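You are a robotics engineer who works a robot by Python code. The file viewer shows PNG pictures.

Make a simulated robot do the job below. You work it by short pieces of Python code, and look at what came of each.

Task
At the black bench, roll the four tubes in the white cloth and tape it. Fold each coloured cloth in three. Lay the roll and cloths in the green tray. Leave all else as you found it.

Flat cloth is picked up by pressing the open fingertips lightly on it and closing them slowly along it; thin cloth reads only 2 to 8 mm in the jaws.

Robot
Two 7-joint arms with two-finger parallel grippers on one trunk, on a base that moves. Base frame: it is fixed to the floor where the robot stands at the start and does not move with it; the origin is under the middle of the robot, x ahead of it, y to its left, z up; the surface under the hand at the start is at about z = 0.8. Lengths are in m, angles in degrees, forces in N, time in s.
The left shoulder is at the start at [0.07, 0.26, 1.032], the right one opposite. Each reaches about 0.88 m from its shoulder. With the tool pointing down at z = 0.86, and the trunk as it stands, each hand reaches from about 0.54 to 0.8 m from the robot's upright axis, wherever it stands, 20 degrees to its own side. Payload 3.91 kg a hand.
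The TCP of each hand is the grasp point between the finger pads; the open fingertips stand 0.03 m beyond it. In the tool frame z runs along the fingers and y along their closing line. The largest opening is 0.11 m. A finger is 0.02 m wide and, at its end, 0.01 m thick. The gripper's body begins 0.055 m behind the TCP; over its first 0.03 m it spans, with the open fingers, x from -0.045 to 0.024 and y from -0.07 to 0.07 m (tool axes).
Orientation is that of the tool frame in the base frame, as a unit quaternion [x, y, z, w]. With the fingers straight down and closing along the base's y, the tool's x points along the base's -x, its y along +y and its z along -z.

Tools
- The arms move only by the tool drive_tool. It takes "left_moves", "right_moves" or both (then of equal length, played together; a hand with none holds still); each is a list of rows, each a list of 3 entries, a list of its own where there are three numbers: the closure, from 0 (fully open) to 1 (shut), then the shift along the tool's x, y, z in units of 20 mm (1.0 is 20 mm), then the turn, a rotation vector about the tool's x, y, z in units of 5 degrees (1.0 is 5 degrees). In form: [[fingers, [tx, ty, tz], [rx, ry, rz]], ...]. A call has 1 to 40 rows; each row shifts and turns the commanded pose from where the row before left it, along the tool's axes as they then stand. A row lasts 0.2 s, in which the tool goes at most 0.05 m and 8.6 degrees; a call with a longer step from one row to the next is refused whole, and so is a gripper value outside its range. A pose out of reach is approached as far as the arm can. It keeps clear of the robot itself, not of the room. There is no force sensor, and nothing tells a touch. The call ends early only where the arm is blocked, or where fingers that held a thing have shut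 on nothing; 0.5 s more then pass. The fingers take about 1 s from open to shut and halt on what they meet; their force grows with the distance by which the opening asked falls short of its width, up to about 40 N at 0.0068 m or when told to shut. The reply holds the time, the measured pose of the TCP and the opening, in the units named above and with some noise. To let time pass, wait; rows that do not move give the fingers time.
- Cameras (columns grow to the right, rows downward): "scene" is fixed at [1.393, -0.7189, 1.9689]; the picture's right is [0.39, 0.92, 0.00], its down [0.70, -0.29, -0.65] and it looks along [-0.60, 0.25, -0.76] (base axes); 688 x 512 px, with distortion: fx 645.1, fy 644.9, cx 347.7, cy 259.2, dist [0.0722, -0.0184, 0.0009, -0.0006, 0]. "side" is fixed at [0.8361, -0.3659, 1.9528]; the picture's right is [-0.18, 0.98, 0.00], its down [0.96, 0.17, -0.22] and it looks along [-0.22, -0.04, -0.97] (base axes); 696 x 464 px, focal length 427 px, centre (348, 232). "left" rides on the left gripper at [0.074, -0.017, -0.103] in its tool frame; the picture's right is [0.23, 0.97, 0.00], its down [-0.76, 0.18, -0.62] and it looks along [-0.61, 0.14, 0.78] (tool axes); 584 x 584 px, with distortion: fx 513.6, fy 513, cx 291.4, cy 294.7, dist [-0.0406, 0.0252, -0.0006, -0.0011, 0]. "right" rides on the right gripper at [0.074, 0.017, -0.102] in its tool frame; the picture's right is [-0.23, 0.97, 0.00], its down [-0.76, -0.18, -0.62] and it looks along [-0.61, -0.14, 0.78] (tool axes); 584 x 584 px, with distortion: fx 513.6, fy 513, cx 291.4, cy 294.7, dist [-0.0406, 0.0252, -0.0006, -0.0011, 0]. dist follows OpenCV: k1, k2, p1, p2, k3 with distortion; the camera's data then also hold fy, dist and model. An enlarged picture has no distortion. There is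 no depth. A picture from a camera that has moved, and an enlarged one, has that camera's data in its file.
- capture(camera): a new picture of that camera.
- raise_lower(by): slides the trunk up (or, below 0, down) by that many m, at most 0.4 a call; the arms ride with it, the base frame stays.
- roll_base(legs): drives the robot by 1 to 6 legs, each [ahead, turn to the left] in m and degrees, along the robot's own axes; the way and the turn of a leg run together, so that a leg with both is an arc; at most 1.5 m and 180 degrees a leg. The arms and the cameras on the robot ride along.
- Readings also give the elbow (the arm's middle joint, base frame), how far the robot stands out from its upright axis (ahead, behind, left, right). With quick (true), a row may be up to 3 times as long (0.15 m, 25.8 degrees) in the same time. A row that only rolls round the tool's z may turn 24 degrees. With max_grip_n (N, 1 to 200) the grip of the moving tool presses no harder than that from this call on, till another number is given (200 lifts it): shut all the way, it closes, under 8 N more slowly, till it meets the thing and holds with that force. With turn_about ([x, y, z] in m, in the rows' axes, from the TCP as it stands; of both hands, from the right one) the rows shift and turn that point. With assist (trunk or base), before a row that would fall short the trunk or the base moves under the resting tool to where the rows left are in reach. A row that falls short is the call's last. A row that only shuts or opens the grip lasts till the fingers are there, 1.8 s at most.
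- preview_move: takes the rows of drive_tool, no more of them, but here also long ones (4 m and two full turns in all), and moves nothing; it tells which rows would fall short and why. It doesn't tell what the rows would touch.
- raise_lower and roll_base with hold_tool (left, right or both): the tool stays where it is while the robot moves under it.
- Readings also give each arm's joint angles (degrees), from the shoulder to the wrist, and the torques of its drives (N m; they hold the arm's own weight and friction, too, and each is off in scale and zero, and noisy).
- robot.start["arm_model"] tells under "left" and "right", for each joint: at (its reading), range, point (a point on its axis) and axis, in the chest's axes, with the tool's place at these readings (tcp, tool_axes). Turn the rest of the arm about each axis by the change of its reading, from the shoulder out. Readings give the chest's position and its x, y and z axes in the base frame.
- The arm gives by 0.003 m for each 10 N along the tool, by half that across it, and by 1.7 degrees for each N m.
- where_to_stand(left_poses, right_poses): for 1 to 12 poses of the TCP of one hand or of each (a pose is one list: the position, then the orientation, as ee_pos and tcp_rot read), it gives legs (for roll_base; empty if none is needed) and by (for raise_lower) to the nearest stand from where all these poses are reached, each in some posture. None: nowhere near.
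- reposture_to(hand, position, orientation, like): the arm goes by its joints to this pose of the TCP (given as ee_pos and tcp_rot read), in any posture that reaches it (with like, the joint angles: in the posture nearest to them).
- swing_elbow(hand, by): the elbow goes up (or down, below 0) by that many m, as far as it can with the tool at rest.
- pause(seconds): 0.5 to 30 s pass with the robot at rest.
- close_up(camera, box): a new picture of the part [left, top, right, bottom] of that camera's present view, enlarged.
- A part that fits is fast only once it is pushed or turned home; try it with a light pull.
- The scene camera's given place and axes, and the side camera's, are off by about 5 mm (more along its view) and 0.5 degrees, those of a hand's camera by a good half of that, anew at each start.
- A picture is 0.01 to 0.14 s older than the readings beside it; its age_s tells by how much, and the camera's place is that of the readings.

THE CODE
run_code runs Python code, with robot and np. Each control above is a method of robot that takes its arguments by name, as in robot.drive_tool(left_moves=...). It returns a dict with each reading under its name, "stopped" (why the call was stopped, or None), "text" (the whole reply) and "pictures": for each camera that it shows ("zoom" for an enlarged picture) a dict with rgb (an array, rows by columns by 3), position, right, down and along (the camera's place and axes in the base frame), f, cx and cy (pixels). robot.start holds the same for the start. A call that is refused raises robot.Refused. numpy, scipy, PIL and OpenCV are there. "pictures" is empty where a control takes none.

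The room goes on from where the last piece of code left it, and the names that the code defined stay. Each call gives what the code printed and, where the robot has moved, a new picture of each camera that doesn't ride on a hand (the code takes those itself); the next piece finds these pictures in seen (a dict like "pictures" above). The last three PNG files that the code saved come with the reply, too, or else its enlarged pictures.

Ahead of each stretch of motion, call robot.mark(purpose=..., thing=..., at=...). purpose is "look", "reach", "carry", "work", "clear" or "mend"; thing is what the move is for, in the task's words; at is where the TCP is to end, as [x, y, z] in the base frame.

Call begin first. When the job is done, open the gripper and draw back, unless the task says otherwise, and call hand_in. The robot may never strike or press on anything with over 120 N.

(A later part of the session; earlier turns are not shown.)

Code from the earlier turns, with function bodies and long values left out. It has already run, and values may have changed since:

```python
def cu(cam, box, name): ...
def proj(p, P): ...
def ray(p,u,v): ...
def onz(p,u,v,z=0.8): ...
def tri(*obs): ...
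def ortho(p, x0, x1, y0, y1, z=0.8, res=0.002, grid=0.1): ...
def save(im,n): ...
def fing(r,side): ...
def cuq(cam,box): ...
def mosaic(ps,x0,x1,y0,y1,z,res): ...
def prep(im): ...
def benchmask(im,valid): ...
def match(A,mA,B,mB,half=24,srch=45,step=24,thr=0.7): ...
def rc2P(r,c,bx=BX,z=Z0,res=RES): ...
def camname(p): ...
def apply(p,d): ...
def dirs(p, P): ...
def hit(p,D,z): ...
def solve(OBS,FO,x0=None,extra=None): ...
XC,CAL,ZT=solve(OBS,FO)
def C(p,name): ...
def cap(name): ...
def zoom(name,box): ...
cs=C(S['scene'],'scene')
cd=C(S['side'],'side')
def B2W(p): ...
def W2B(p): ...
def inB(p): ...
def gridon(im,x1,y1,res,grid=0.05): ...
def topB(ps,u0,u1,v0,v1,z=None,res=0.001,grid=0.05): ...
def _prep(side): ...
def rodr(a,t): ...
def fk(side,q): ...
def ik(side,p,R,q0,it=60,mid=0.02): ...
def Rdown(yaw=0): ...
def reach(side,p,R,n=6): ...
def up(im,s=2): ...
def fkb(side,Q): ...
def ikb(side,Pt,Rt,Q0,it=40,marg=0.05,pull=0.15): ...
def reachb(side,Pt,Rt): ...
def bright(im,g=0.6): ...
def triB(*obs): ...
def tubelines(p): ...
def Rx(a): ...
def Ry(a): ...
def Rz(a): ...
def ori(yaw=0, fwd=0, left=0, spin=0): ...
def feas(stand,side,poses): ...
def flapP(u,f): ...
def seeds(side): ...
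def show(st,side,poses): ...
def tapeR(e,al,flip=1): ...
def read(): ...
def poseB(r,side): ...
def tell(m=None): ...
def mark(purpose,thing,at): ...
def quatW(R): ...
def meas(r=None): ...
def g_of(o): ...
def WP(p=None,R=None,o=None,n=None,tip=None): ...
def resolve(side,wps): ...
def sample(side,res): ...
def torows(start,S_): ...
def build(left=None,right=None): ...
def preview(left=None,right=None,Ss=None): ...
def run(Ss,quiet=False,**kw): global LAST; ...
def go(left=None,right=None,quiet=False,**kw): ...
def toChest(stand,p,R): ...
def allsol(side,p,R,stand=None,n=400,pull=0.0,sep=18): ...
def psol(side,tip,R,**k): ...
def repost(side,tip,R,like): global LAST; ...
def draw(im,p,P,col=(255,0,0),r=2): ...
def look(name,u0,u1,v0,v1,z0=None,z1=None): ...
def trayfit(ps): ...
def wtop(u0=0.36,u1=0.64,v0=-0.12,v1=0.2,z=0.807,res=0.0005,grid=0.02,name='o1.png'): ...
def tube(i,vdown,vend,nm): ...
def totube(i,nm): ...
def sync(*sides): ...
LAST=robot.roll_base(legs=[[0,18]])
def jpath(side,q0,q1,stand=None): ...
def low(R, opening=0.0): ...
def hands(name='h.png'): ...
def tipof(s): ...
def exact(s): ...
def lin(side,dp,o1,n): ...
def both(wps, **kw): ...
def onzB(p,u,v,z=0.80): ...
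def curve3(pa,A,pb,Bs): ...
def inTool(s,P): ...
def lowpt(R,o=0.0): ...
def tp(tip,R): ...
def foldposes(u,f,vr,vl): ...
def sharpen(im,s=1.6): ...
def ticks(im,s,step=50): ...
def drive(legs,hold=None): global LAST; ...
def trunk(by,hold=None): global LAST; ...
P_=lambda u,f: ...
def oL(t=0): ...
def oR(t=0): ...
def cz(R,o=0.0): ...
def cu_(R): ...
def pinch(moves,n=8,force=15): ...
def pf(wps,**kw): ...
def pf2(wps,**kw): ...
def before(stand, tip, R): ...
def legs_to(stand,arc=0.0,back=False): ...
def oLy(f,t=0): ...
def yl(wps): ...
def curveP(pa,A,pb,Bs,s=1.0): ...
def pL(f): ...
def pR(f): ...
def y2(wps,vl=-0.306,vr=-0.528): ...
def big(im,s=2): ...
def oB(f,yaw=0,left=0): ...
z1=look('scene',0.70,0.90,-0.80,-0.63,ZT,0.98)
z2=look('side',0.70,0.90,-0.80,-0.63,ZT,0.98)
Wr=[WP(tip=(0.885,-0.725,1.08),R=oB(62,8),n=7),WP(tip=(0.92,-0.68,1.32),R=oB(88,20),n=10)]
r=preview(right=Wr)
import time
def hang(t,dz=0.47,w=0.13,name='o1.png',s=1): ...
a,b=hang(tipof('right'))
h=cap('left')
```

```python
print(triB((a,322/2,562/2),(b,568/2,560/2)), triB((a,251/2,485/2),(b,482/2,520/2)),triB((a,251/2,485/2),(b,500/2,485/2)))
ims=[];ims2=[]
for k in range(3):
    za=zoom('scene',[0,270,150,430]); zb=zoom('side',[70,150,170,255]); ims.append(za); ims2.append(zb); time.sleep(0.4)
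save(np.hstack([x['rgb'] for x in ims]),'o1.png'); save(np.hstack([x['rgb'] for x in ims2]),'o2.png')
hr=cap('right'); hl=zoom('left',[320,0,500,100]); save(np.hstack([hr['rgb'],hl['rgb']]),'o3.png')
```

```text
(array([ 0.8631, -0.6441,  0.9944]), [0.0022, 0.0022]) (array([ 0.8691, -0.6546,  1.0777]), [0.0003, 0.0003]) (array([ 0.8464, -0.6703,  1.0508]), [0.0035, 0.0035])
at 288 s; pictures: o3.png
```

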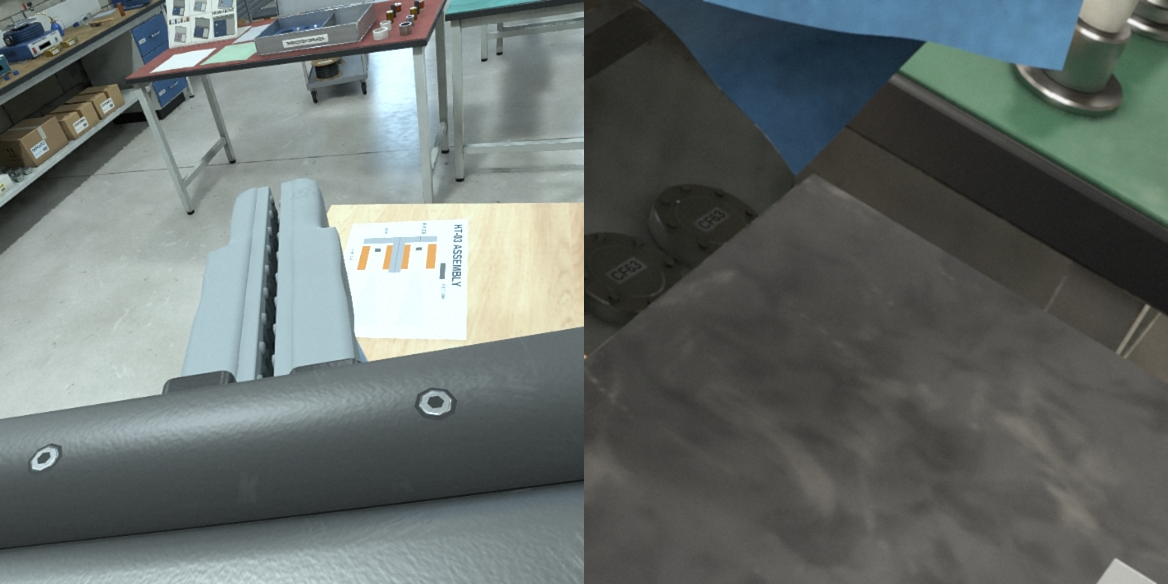

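```python
save(big(ims[-1]['rgb']),'o1.png'); save(big(ims2[-1]['rgb']),'o2.png')
print([np.abs(ims[0]['rgb'].astype(float)-x['rgb']).mean() for x in ims])
print(triB((hl,1063-584,68),(b,568/2,560/2)))
```

```text
[np.float64(0.0), np.float64(0.8554767061863505), np.float64(0.8544203146374829)]
(array([ 0.8624, -0.6472,  0.9932]), [0.0, 0.0])
at 288 s; pictures: o1.png, o2.png
```

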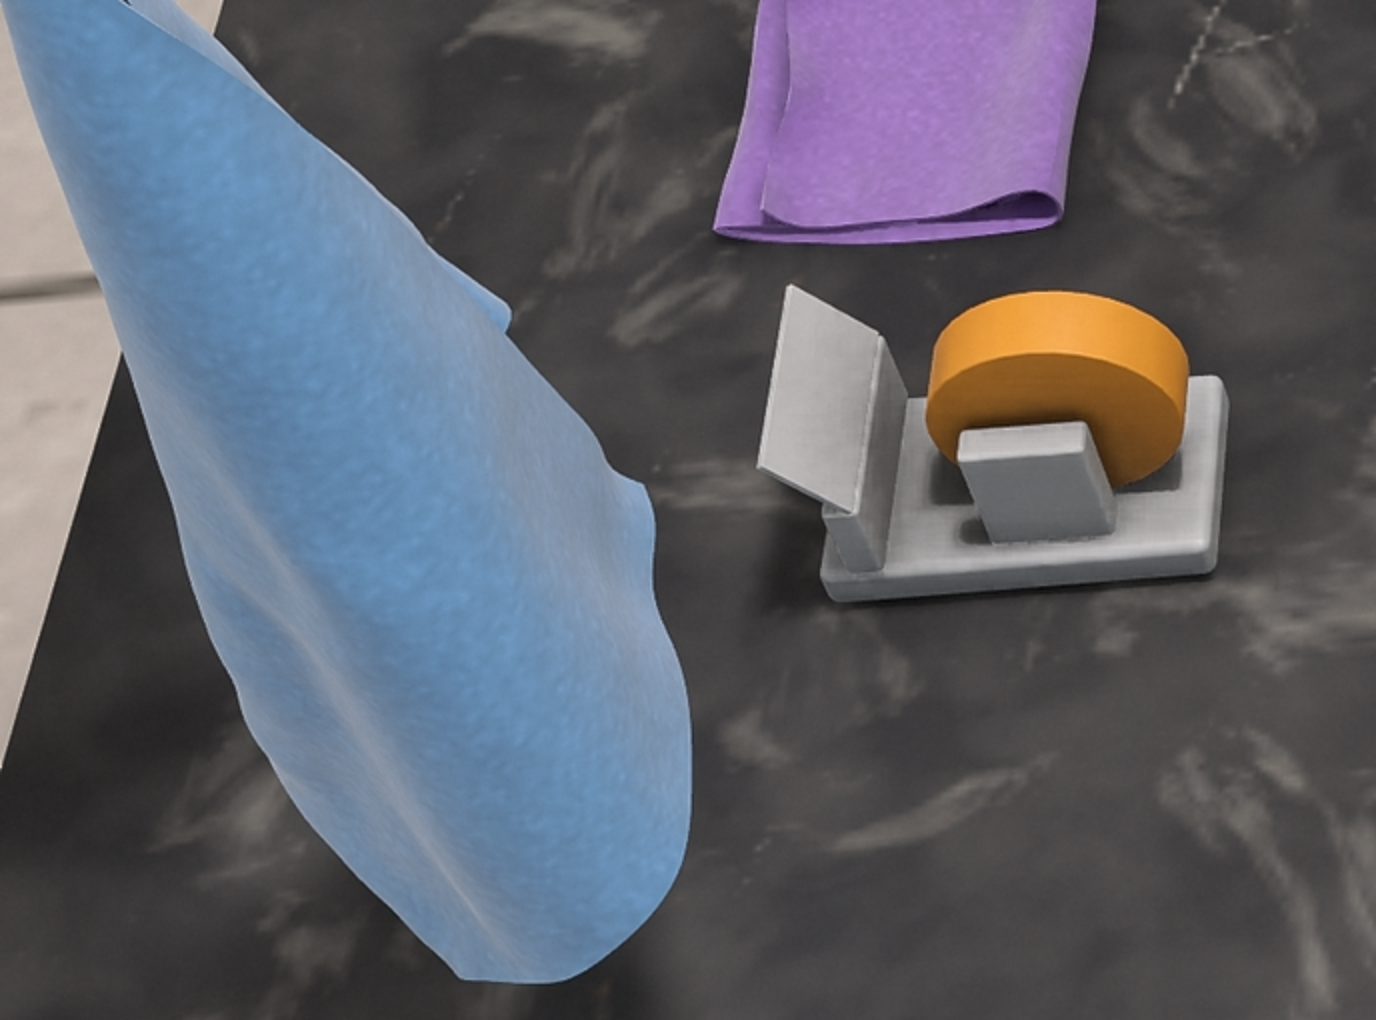

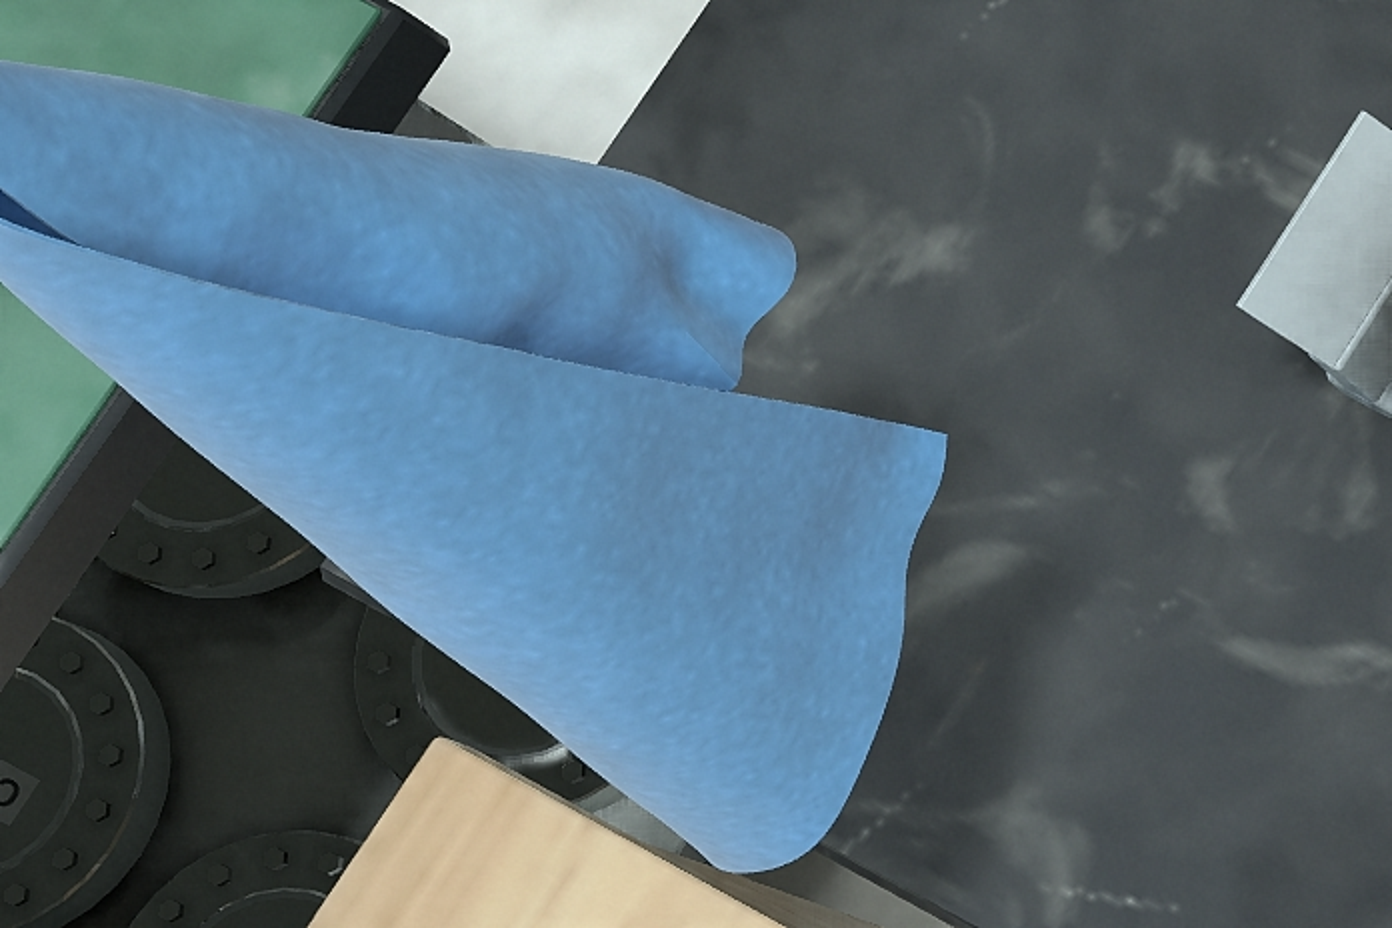

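```python
a,b=wtop(0.32,0.98,0.0,0.62,z=0.80,res=0.001,grid=0.05)
def oN(f,t=0,yaw=0): return ori(yaw,f,t,-180)
for st in [(0.02,0.31,0,1.426),(0.05,0.28,10,1.426),(0.08,0.24,20,1.426),(0.02,0.28,10,1.38)]:
    print(st)
    path=[(0.15,1.08),(0.20,1.03),(0.30,0.94),(0.44,0.82)]
    for f,t in ((30,0),(45,0),(30,20),(45,20)): print('  R',f,t,show(st,'right',[tp((0.70,v,z),ori(0,f,t,180)) for v,z in path]))
    for f,t in ((0,0),(20,0),(40,0),(0,-30),(20,-30),(40,-30)): print('  L',f,t,show(st,'left',[tp((0.38,v,z),oN(f,t)) for v,z in path]))
    print('  fold1 L',show(st,'left',[tp((u,0.43,z),oN(f)) for u,z,f in ((0.38,0.80,20),(0.49,0.91,20),(0.6,0.81,10))]),' R',show(st,'right',[tp((u,0.21,z),oB(f)) for u,z,f in ((0.38,0.80,20),(0.49,0.91,20),(0.6,0.81,10))]))
    print('  fold2 L',show(st,'left',[tp((u,0.43,z),pL(f)) for u,z,f in ((0.70,0.80,0),(0.6,0.91,30),(0.5,0.82,55))]),' R',show(st,'right',[tp((u,0.21,z),pR(f)) for u,z,f in ((0.70,0.80,0),(0.6,0.91,30),(0.5,0.82,55))]))
sc=seen['scene']; sd_=seen['side']
for px in ((480,131),(432,137),(340,135)): print('scene floor',px,onzB(cs,*px,0.0))
print('green corner',onzB(cd,90,152,0.8))
```

```text
(0.02, 0.31, 0, 1.426)
  R 30 0 19 12 21  .
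  R 45 0 23 38 26  .
  R 30 20 21 27 32  .
  R 45 20 46 51 34  .
  L 0 0  .  2 16 22
  L 20 0  .  . 10 40
  L 40 0  .  . 11 10
  L 0 -30 20 27 34 48
  L 20 -30 11 20 26 41
  L 40 -30 17 22 27 43
  fold1 L 43 23 29  R 43 23 27
  fold2 L  . 38 33  R  . 37 33
(0.05, 0.28, 10, 1.426)
  R 30 0 11 20 32  .
  R 45 0 27 32 36  .
  R 30 20 22 23 44  .
  R 45 20 32 39 45  3
  L 0 0  .  . 12 20
  L 20 0  .  . 11 41
  L 40 0  .  . 13 21
  L 0 -30 14 23 35 46
  L 20 -30 10 17 27 43
  L 40 -30 16 22 27 44
  fold1 L 45 24 23  R 36 19 26
  fold2 L  . 36 35  R  . 34 28
(0.08, 0.24, 20, 1.426)
  R 30 0  6 14 32  6
  R 45 0 20 24 36  5
  R 30 20  7 21 45 23
  R 45 20 19 27 49 20
  L 0 0  .  .  9 20
  L 20 0  .  . 13 41
  L 40 0  .  2 17 34
  L 0 -30 11 20 35 44
  L 20 -30 11 16 26 46
  L 40 -30 17 20 25 44
  fold1 L 45 22 17  R 29 16 23
  fold2 L  . 34 40  R 31 27 23
(0.02, 0.28, 10, 1.38)
  R 30 0  7 15 27  .
  R 45 0 22 30 37  .
  R 30 20  8 20 37 10
  R 45 20 23 40 46 12
  L 0 0  .  . 11 19
  L 20 0  .  .  5 32
  L 40 0  .  . 11 13
  L 0 -30 14 22 34 44
  L 20 -30  6 16 24 38
  L 40 -30 15 21 22 36
  fold1 L 36 19 21  R 28 12 18
  fold2 L  . 30 35  R  . 27 28
scene floor (480, 131) [-0.9037  0.6147 -0.    ]
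scene floor (432, 137) [-0.8821  0.3761  0.    ]
scene floor (340, 135) [-0.9402 -0.0626  0.    ]
green corner [ 0.8155 -0.9836  0.8   ]
at 288 s; pictures: o1.png
```

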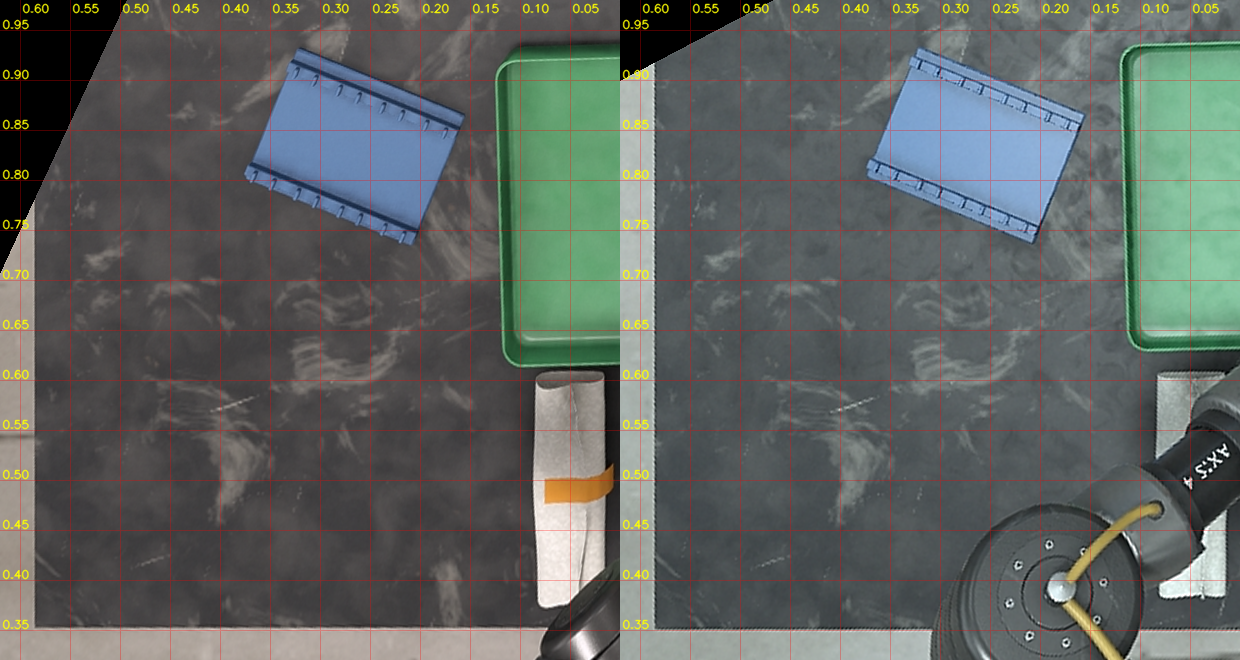

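```python
vLc,vRc=0.49,0.26
res=[]
for ub in (0.06,0.09,0.12,0.15):
  for vb in (0.30,0.34,0.38):
    for ph in (0,10,20):
      for zc in (1.426,1.39):
        st=(ub,vb,ph,zc)
        if np.hypot(0.38-ub,0.54-vb)<0.33: continue
        Rp=[tp((0.70,0.22,1.08),ori(0,45,20,180)),tp((0.70,0.36,0.94),ori(0,45,20,180)),tp((0.70,0.50,0.82),ori(0,40,20,180)),
            tp((0.38,vRc,0.80),oB(15)),tp((0.49,vRc,0.91),oB(20)),tp((0.60,vRc,0.81),oB(10)),
            tp((0.70,vRc,0.80),pR(0)),tp((0.60,vRc,0.91),pR(30)),tp((0.50,vRc,0.82),pR(55))]
        Lp=[tp((0.38,0.22,1.08),oN(5,-35)),tp((0.38,0.36,0.94),oN(10,-30)),tp((0.38,0.50,0.82),oN(15,-20)),
            tp((0.38,vLc,0.80),oN(15)),tp((0.49,vLc,0.91),oN(20)),tp((0.60,vLc,0.81),oN(10)),
            tp((0.70,vLc,0.80),pL(0)),tp((0.60,vLc,0.91),pL(30)),tp((0.50,vLc,0.82),pL(55))]
        mr=feas(st,'right',Rp)[0]; ml=feas(st,'left',Lp)[0]
        res.append((min(mr.min(),ml.min()),st,mr.round(),ml.round()))
res.sort(key=lambda x:-x[0])
for r_ in res[:12]: print(r_)
```

```text
(np.float64(14.136662512964024), (0.09, 0.38, 0, 1.39), array([28., 42., 14., 30., 15., 14., 19., 29., 33.]), array([14., 17., 26., 29., 14., 27., 18., 28., 32.]))
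(np.float64(10.527859671745325), (0.15, 0.3, 10, 1.426), array([16., 42., 13., 28., 14., 26., 25., 25., 23.]), array([11., 15., 31., 35., 24., 32., 18., 37., 41.]))
(np.float64(9.369668995472395), (0.12, 0.3, 10, 1.39), array([17., 43., 15., 23.,  9., 25., 24., 21., 23.]), array([11., 12., 27., 30., 17., 28., 16., 32., 41.]))
(np.float64(8.279683897424968), (0.09, 0.38, 0, 1.426), array([33., 41.,  8., 39., 21., 24., 13., 37., 33.]), array([16., 23., 33., 38., 21., 31.,  8., 35., 32.]))
(np.float64(7.044460673774323), (0.15, 0.3, 10, 1.39), array([12., 41., 17., 21.,  8., 25., 22., 19., 23.]), array([ 7.,  9., 24., 27., 18., 27., 20., 31., 41.]))
(np.float64(5.273036437537617), (0.09, 0.34, 0, 1.39), array([24., 36.,  5., 27., 13., 14., 14., 28., 28.]), array([14., 13., 25., 30., 16., 28., 22., 30., 37.]))
(np.float64(4.473496833136079), (0.15, 0.3, 20, 1.39), array([ 4., 35., 29., 19.,  7., 23., 22., 17., 22.]), array([ 9., 15., 29., 32., 17., 27.,  4., 30., 41.]))
(np.float64(-1.0), (0.06, 0.3, 0, 1.426), array([40., 28., -1., 32., 20., 24., -1., 33., 26.]), array([15., 20., 35., 38., 23., 35., -1., 41., 42.]))
(np.float64(-1.0), (0.06, 0.3, 0, 1.39), array([24., 29., -1., 27., 14., 21., -1., 30., 25.]), array([12., 14., 28., 32., 17., 31., 21., 34., 42.]))
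(np.float64(-1.0), (0.06, 0.3, 10, 1.426), array([33., 40., -1., 34., 18., 28., -1., 33., 25.]), array([23., 27., 41., 42., 23., 29., -1., 39., 39.]))
(np.float64(-1.0), (0.06, 0.3, 10, 1.39), array([18., 41.,  8., 26., 12., 21., 20., 26., 24.]), array([20., 21., 34., 30., 19., 30., -1., 33., 39.]))
(np.float64(-1.0), (0.06, 0.3, 20, 1.426), array([24., 52., 21., 33., 18., 24., 32., 30., 26.]), array([17., 33., 47., 39., 24., 13., -1., 32., 39.]))
at 288 s; pictures: none, as the robot has not moved
```

```python
mark('carry','blue cloth',(0.75,0.11,1.32))
drive([[-0.13,-90],[-0.604,0],[-0.13,92]]); tell()
time.sleep(2.5)
t=tipof('right'); a,b=hang(t); save(big(a['rgb']),'o1.png'); save(big(b['rgb']),'o2.png'); h=cap('left'); save(h['rgb'],'o3.png')
```

```text
BASE: stopped in leg 3: the robot was blocked (the scanner: something stands in the base's way); the commanded pose is now the measured one 31, -0.9393, -0.0002], [0.9393, 0.3431, 0.0], [0.0, -0.0002, 1.0]]
stopped in leg 3: the robot was blocked (the scanner: something stands in the base's way); the commanded pose is now the measured one
left tcp [ 0.5886 -0.0595  1.0684] tip [ 0.5777 -0.0858  1.0591] z [-0.36 -0.88 -0.31] y [-0.92  0.38  0.01] open 0.0403 q [  72.   42. -124.   98.   25.    1. -110.]
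right tcp [ 0.3198 -0.3607  1.3205] tip [ 0.3451 -0.3767  1.3195] z [ 0.84 -0.53 -0.03] y [-0.53 -0.84  0.  ] open 0.0019 q [  27.   34.   -9.  119.  -31.  -37. -124.]
stand [  0.146   0.304 -52.51    1.426] t 300.7
at 305 s; pictures: scene, side, o1.png, o2.png, o3.png
```

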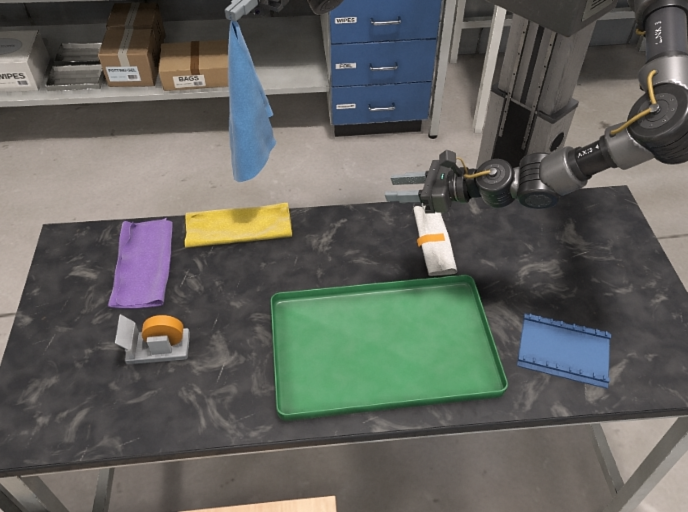

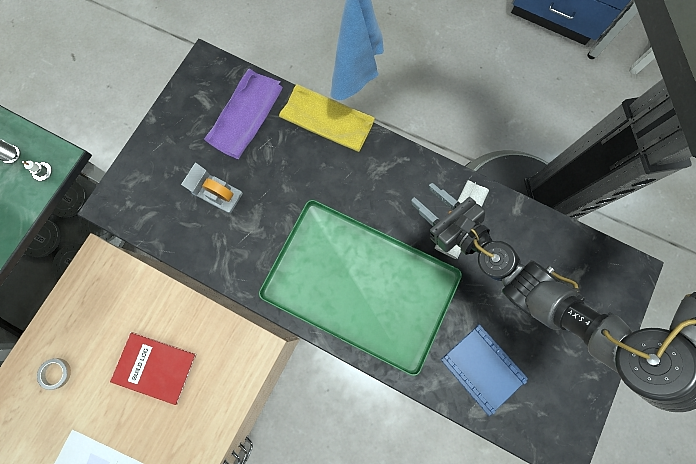

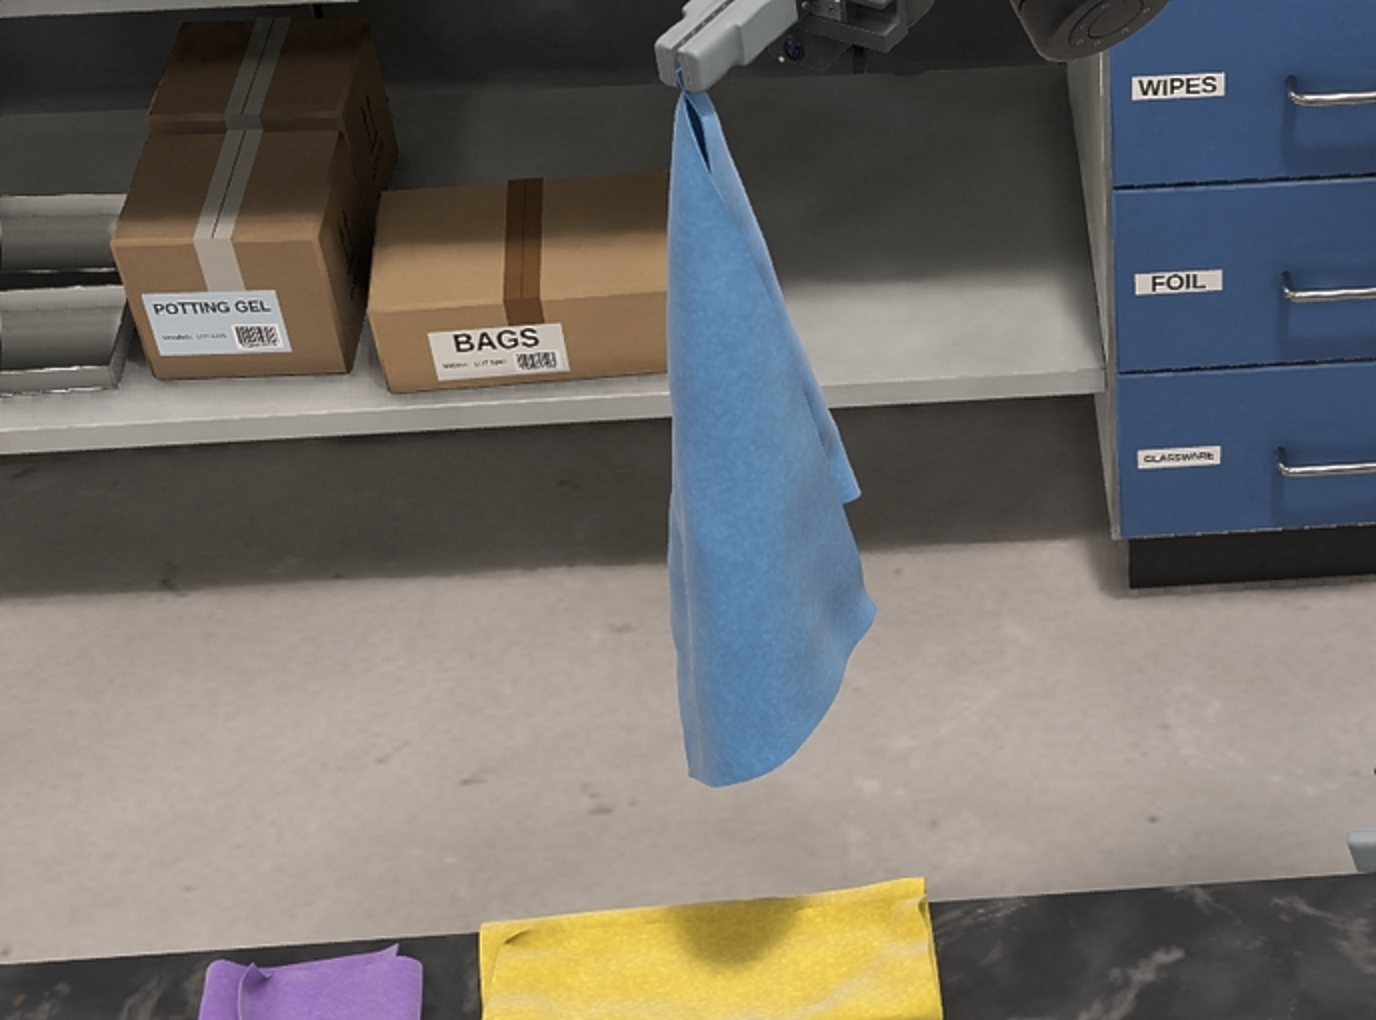

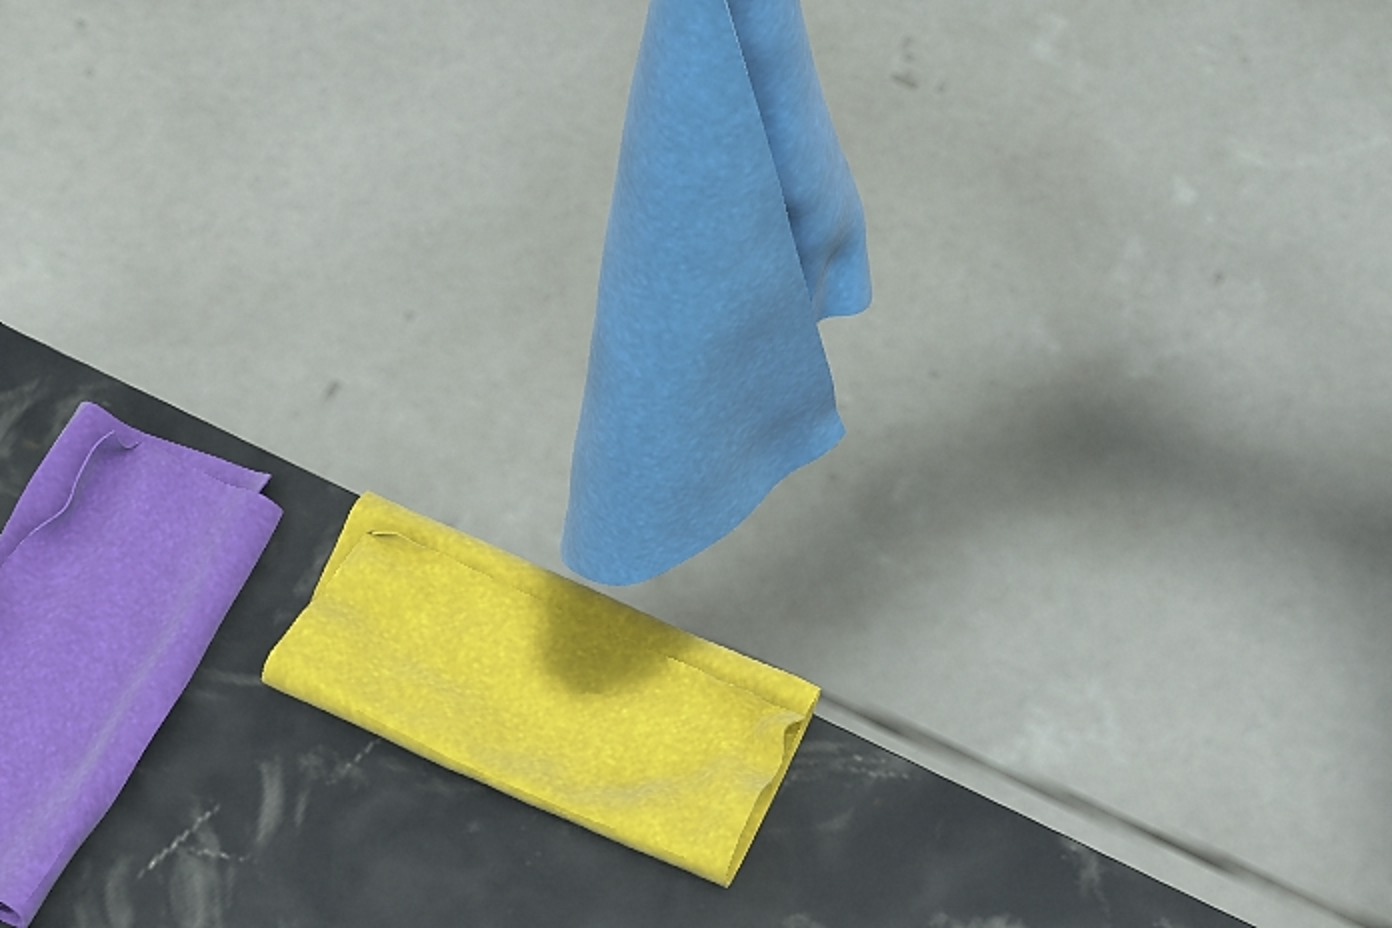

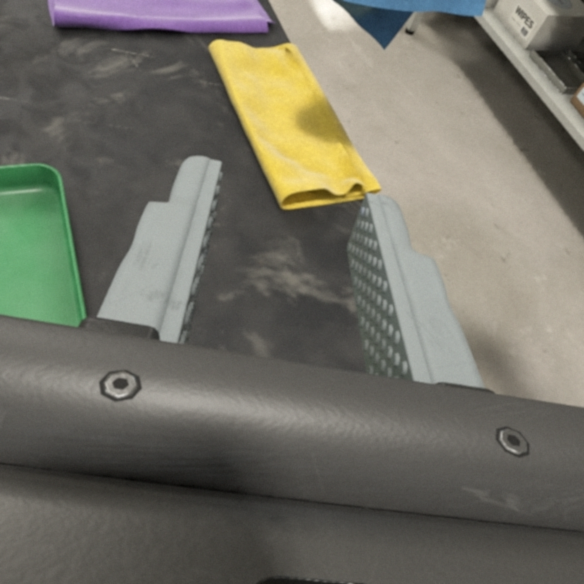

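```python
print(LAST['text'][:300])
def evalst(st,vLc,vRc,un=0.375,uf=0.695):
    Rp=[tp((uf,vRc-0.04,1.08),ori(0,45,20,180)),tp((uf,vRc+0.1,0.94),ori(0,45,20,180)),tp((uf,vLc+0.01,0.82),ori(0,40,20,180)),
        tp((un,vRc,0.80),oB(15)),tp((0.49,vRc,0.91),oB(20)),tp((0.60,vRc,0.81),oB(10)),
        tp((uf,vRc,0.80),pR(0)),tp((0.60,vRc,0.91),pR(30)),tp((0.50,vRc,0.82),pR(55))]
    Lp=[tp((un,vRc-0.04,1.08),oN(5,-35)),tp((un,vRc+0.1,0.94),oN(10,-30)),tp((un,vLc+0.01,0.82),oN(15,-20)),
        tp((un,vLc,0.80),oN(15)),tp((0.49,vLc,0.91),oN(20)),tp((0.60,vLc,0.81),oN(10)),
        tp((uf,vLc,0.80),pL(0)),tp((0.60,vLc,0.91),pL(30)),tp((0.50,vLc,0.82),pL(55))]
    return show(st,'right',Rp)+'  || '+show(st,'left',Lp)
for st in [(0.146,0.304,5,1.426),(0.146,0.304,10,1.426),(0.11,0.31,3,1.426),(0.11,0.31,3,1.40),(0.11,0.31,8,1.426),(0.11,0.31,8,1.40),(0.09,0.315,5,1.40)]:
    print(st,evalst(st,0.445,0.215))
z=zoom('scene',[560,400,688,512]); save(z['rgb'],'o1.png')
print(onzB(cs,640,497,0.15),onzB(cs,625,510,0.1))
```

```text
clock: 300.7
left_ee_pos: [0.5438, -0.233, 1.0684]
left_tcp_rot: [-0.344, 0.732, -0.247, -0.533]
left_opening: 0.0403
left_joint angles: [71.6, 42.2, -123.6, 98.0, 25.0, 1.1, -110.3]
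left_joint torques: [22.23, 1.46, 3.12, 3.51, 1.47, 0.43, -0.32]
left_elbow: [0.814, 0.09, 1.315]
right_ee_pos: [0.19
(0.146, 0.304, 5, 1.426) 17 38 16 32 17 17 25 28 29  ||  8 16 29 35 21 29 19 34 35
(0.146, 0.304, 10, 1.426) 13 42 22 31 17 22 28 28 28  ||  7 18 31 37 21 29 12 35 34
(0.11, 0.31, 3, 1.426) 26 41 11 35 19 21 21 32 30  || 14 19 31 37 21 31 16 35 34
(0.11, 0.31, 3, 1.4) 23 42 15 29 14 13 22 27 29  || 12 14 26 32 17 27 19 30 35
(0.11, 0.31, 8, 1.426) 21 47 18 34 19 22 27 31 30  || 12 22 33 39 21 29  . 37 33
(0.11, 0.31, 8, 1.4) 18 44 21 28 14 22 27 26 30  || 10 17 28 33 17 27 10 32 34
(0.09, 0.315, 5, 1.4) 25 45 16 30 15 14 23 28 30  || 14 18 29 33 17 28 10 32 34
[0.9281 0.6122 0.15  ] [0.943  0.5801 0.1   ]
at 305 s; pictures: o1.png
```

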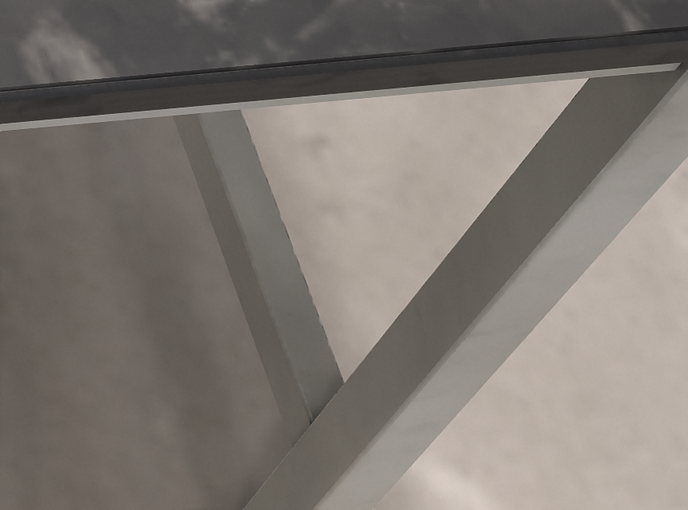

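```python
mark('carry','blue cloth',(0.78,0.09,1.32))
drive([[0,36],[-0.037,19.5]]); tell()
time.sleep(2.5)
t=tipof('right'); a,b=hang(t); save(big(a['rgb']),'o1.png'); save(big(b['rgb']),'o2.png'); h=cap('left'); save(h['rgb'],'o3.png')
```

```text
BASE: stopped in leg 1: the robot was blocked (the scanner: something stands in the base's way); the commanded pose is now the measured one  -0.9361, -0.0002], [0.9361, 0.3517, 0.0001], [0.0, -0.0002, 1.0]]
stopped in leg 1: the robot was blocked (the scanner: something stands in the base's way); the commanded pose is now the measured one
left tcp [ 0.5919 -0.0554  1.0684] tip [ 0.5812 -0.0818  1.0591] z [-0.36 -0.88 -0.31] y [-0.93  0.37  0.01] open 0.0403 q [  72.   42. -124.   98.   25.    1. -110.]
right tcp [ 0.3258 -0.3591  1.3205] tip [ 0.3512 -0.375   1.3195] z [ 0.85 -0.53 -0.03] y [-0.53 -0.85  0.  ] open 0.0019 q [  27.   34.   -9.  119.  -31.  -37. -124.]
stand [  0.146   0.304 -51.984   1.426] t 307.4
at 309 s; pictures: scene, side, o1.png, o2.png, o3.png
```

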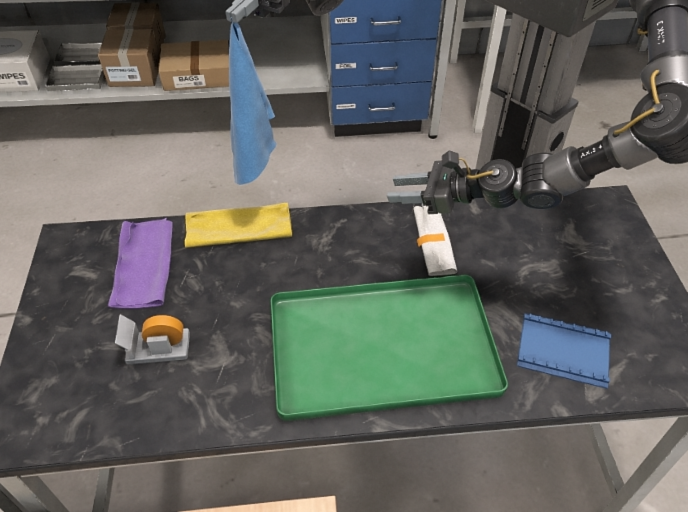

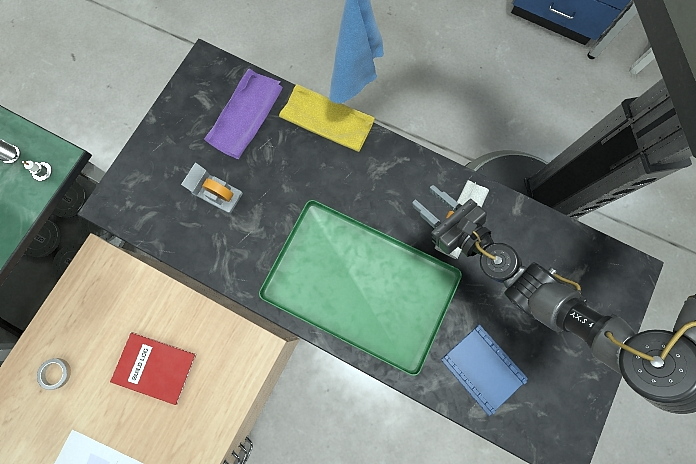

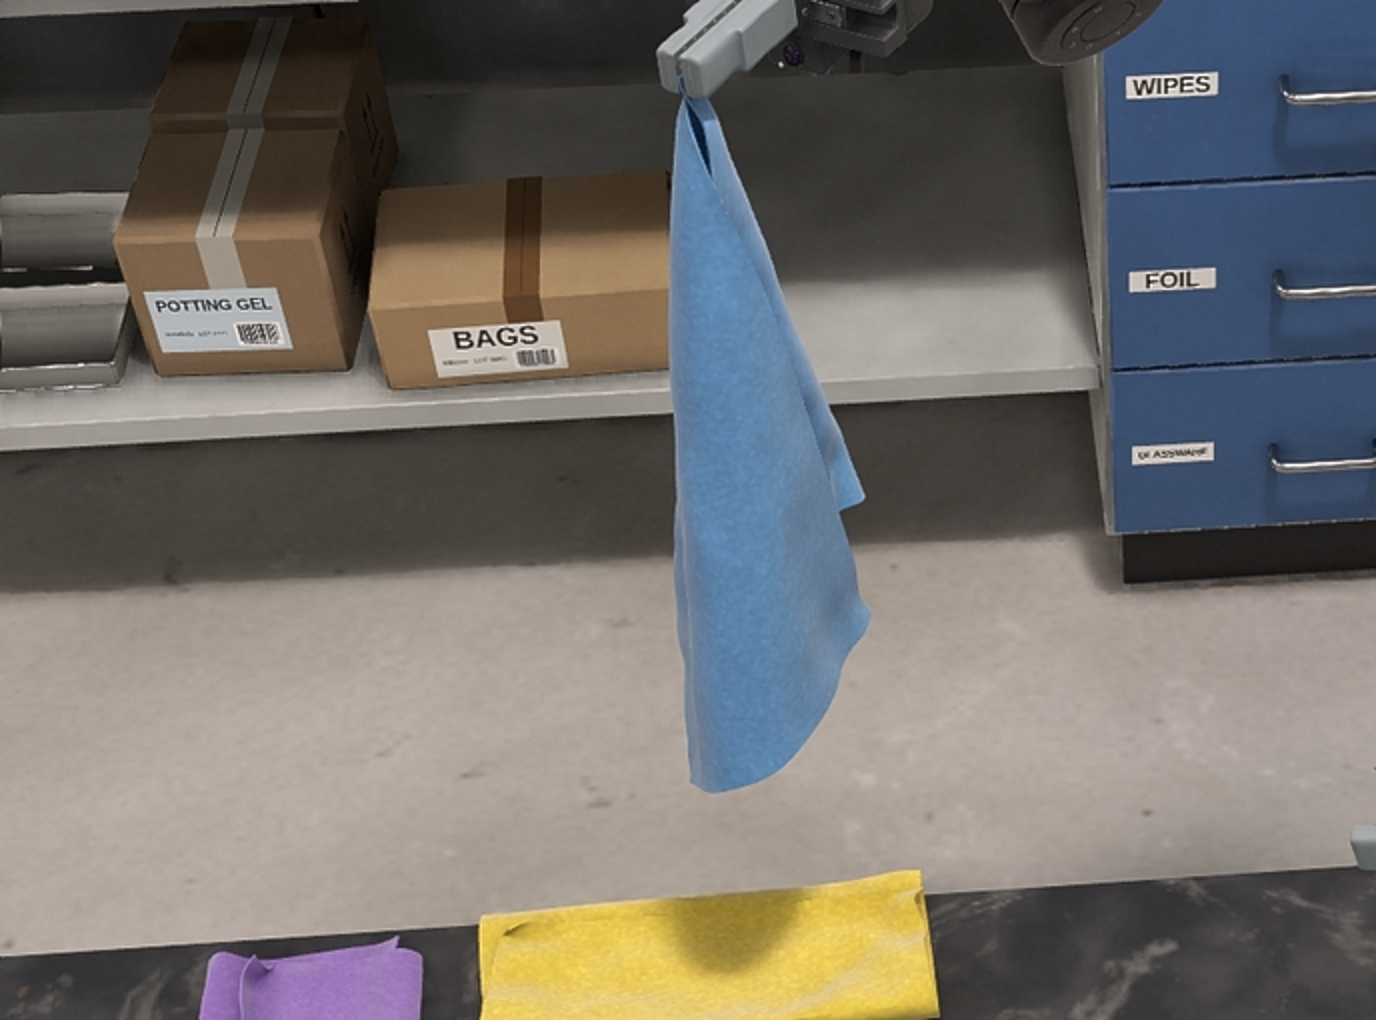

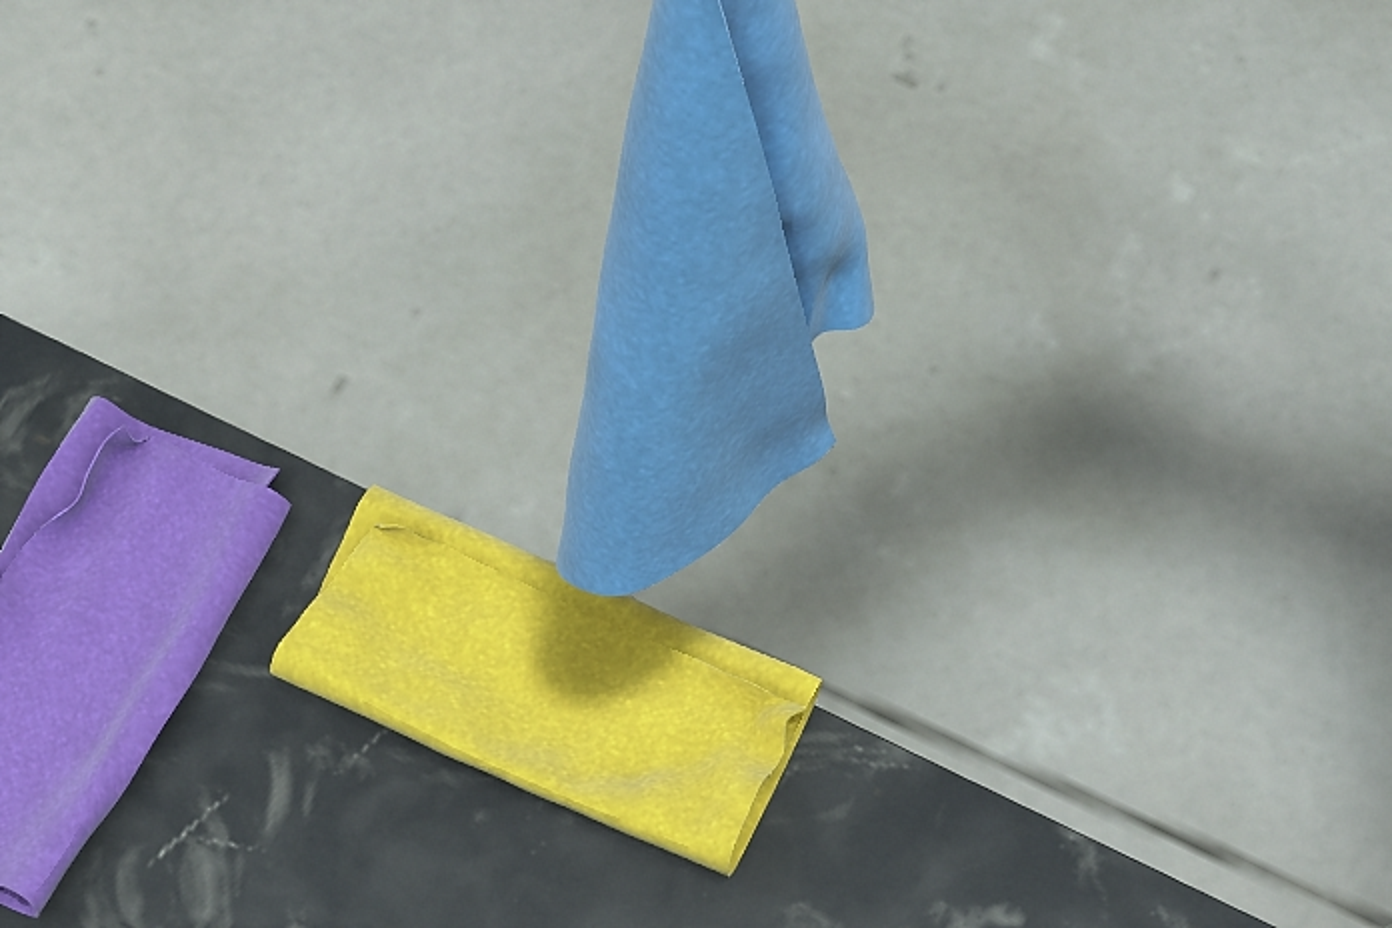

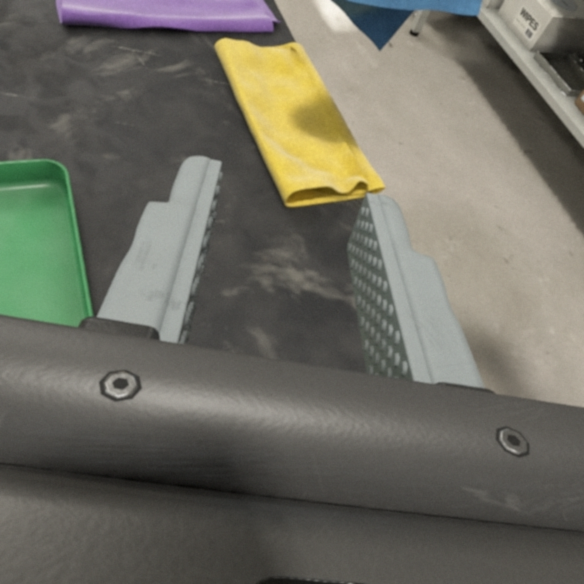

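```python
z=zoom('side',[440,90,696,290]); save(big(z['rgb']),'o1.png')
z2=zoom('scene',[440,60,688,240]); save(big(z2['rgb']),'o2.png')
for st in [(0.11,0.26,7,1.426),(0.11,0.26,10,1.426),(0.11,0.28,5,1.426),(0.11,0.28,7,1.426),(0.12,0.27,8,1.41)]:
    print(st,evalst(st,0.43,0.20))
```

```text
(0.11, 0.26, 7, 1.426) 24 40  9 32 17 20 22 29 25  || 15 18 32 37 23 32 12 38 37
(0.11, 0.26, 10, 1.426) 21 44 14 31 17 23 25 28 25  || 16 20 34 39 23 31  . 39 36
(0.11, 0.28, 5, 1.426) 25 41 11 34 18 20 22 31 28  || 15 19 32 37 22 31 14 37 36
(0.11, 0.28, 7, 1.426) 23 43 14 33 18 20 24 30 28  || 15 20 33 38 22 31  8 37 35
(0.12, 0.27, 8, 1.41) 19 44 16 28 14 22 25 26 26  || 13 16 29 34 19 29 14 34 37
at 309 s; pictures: o1.png, o2.png
```

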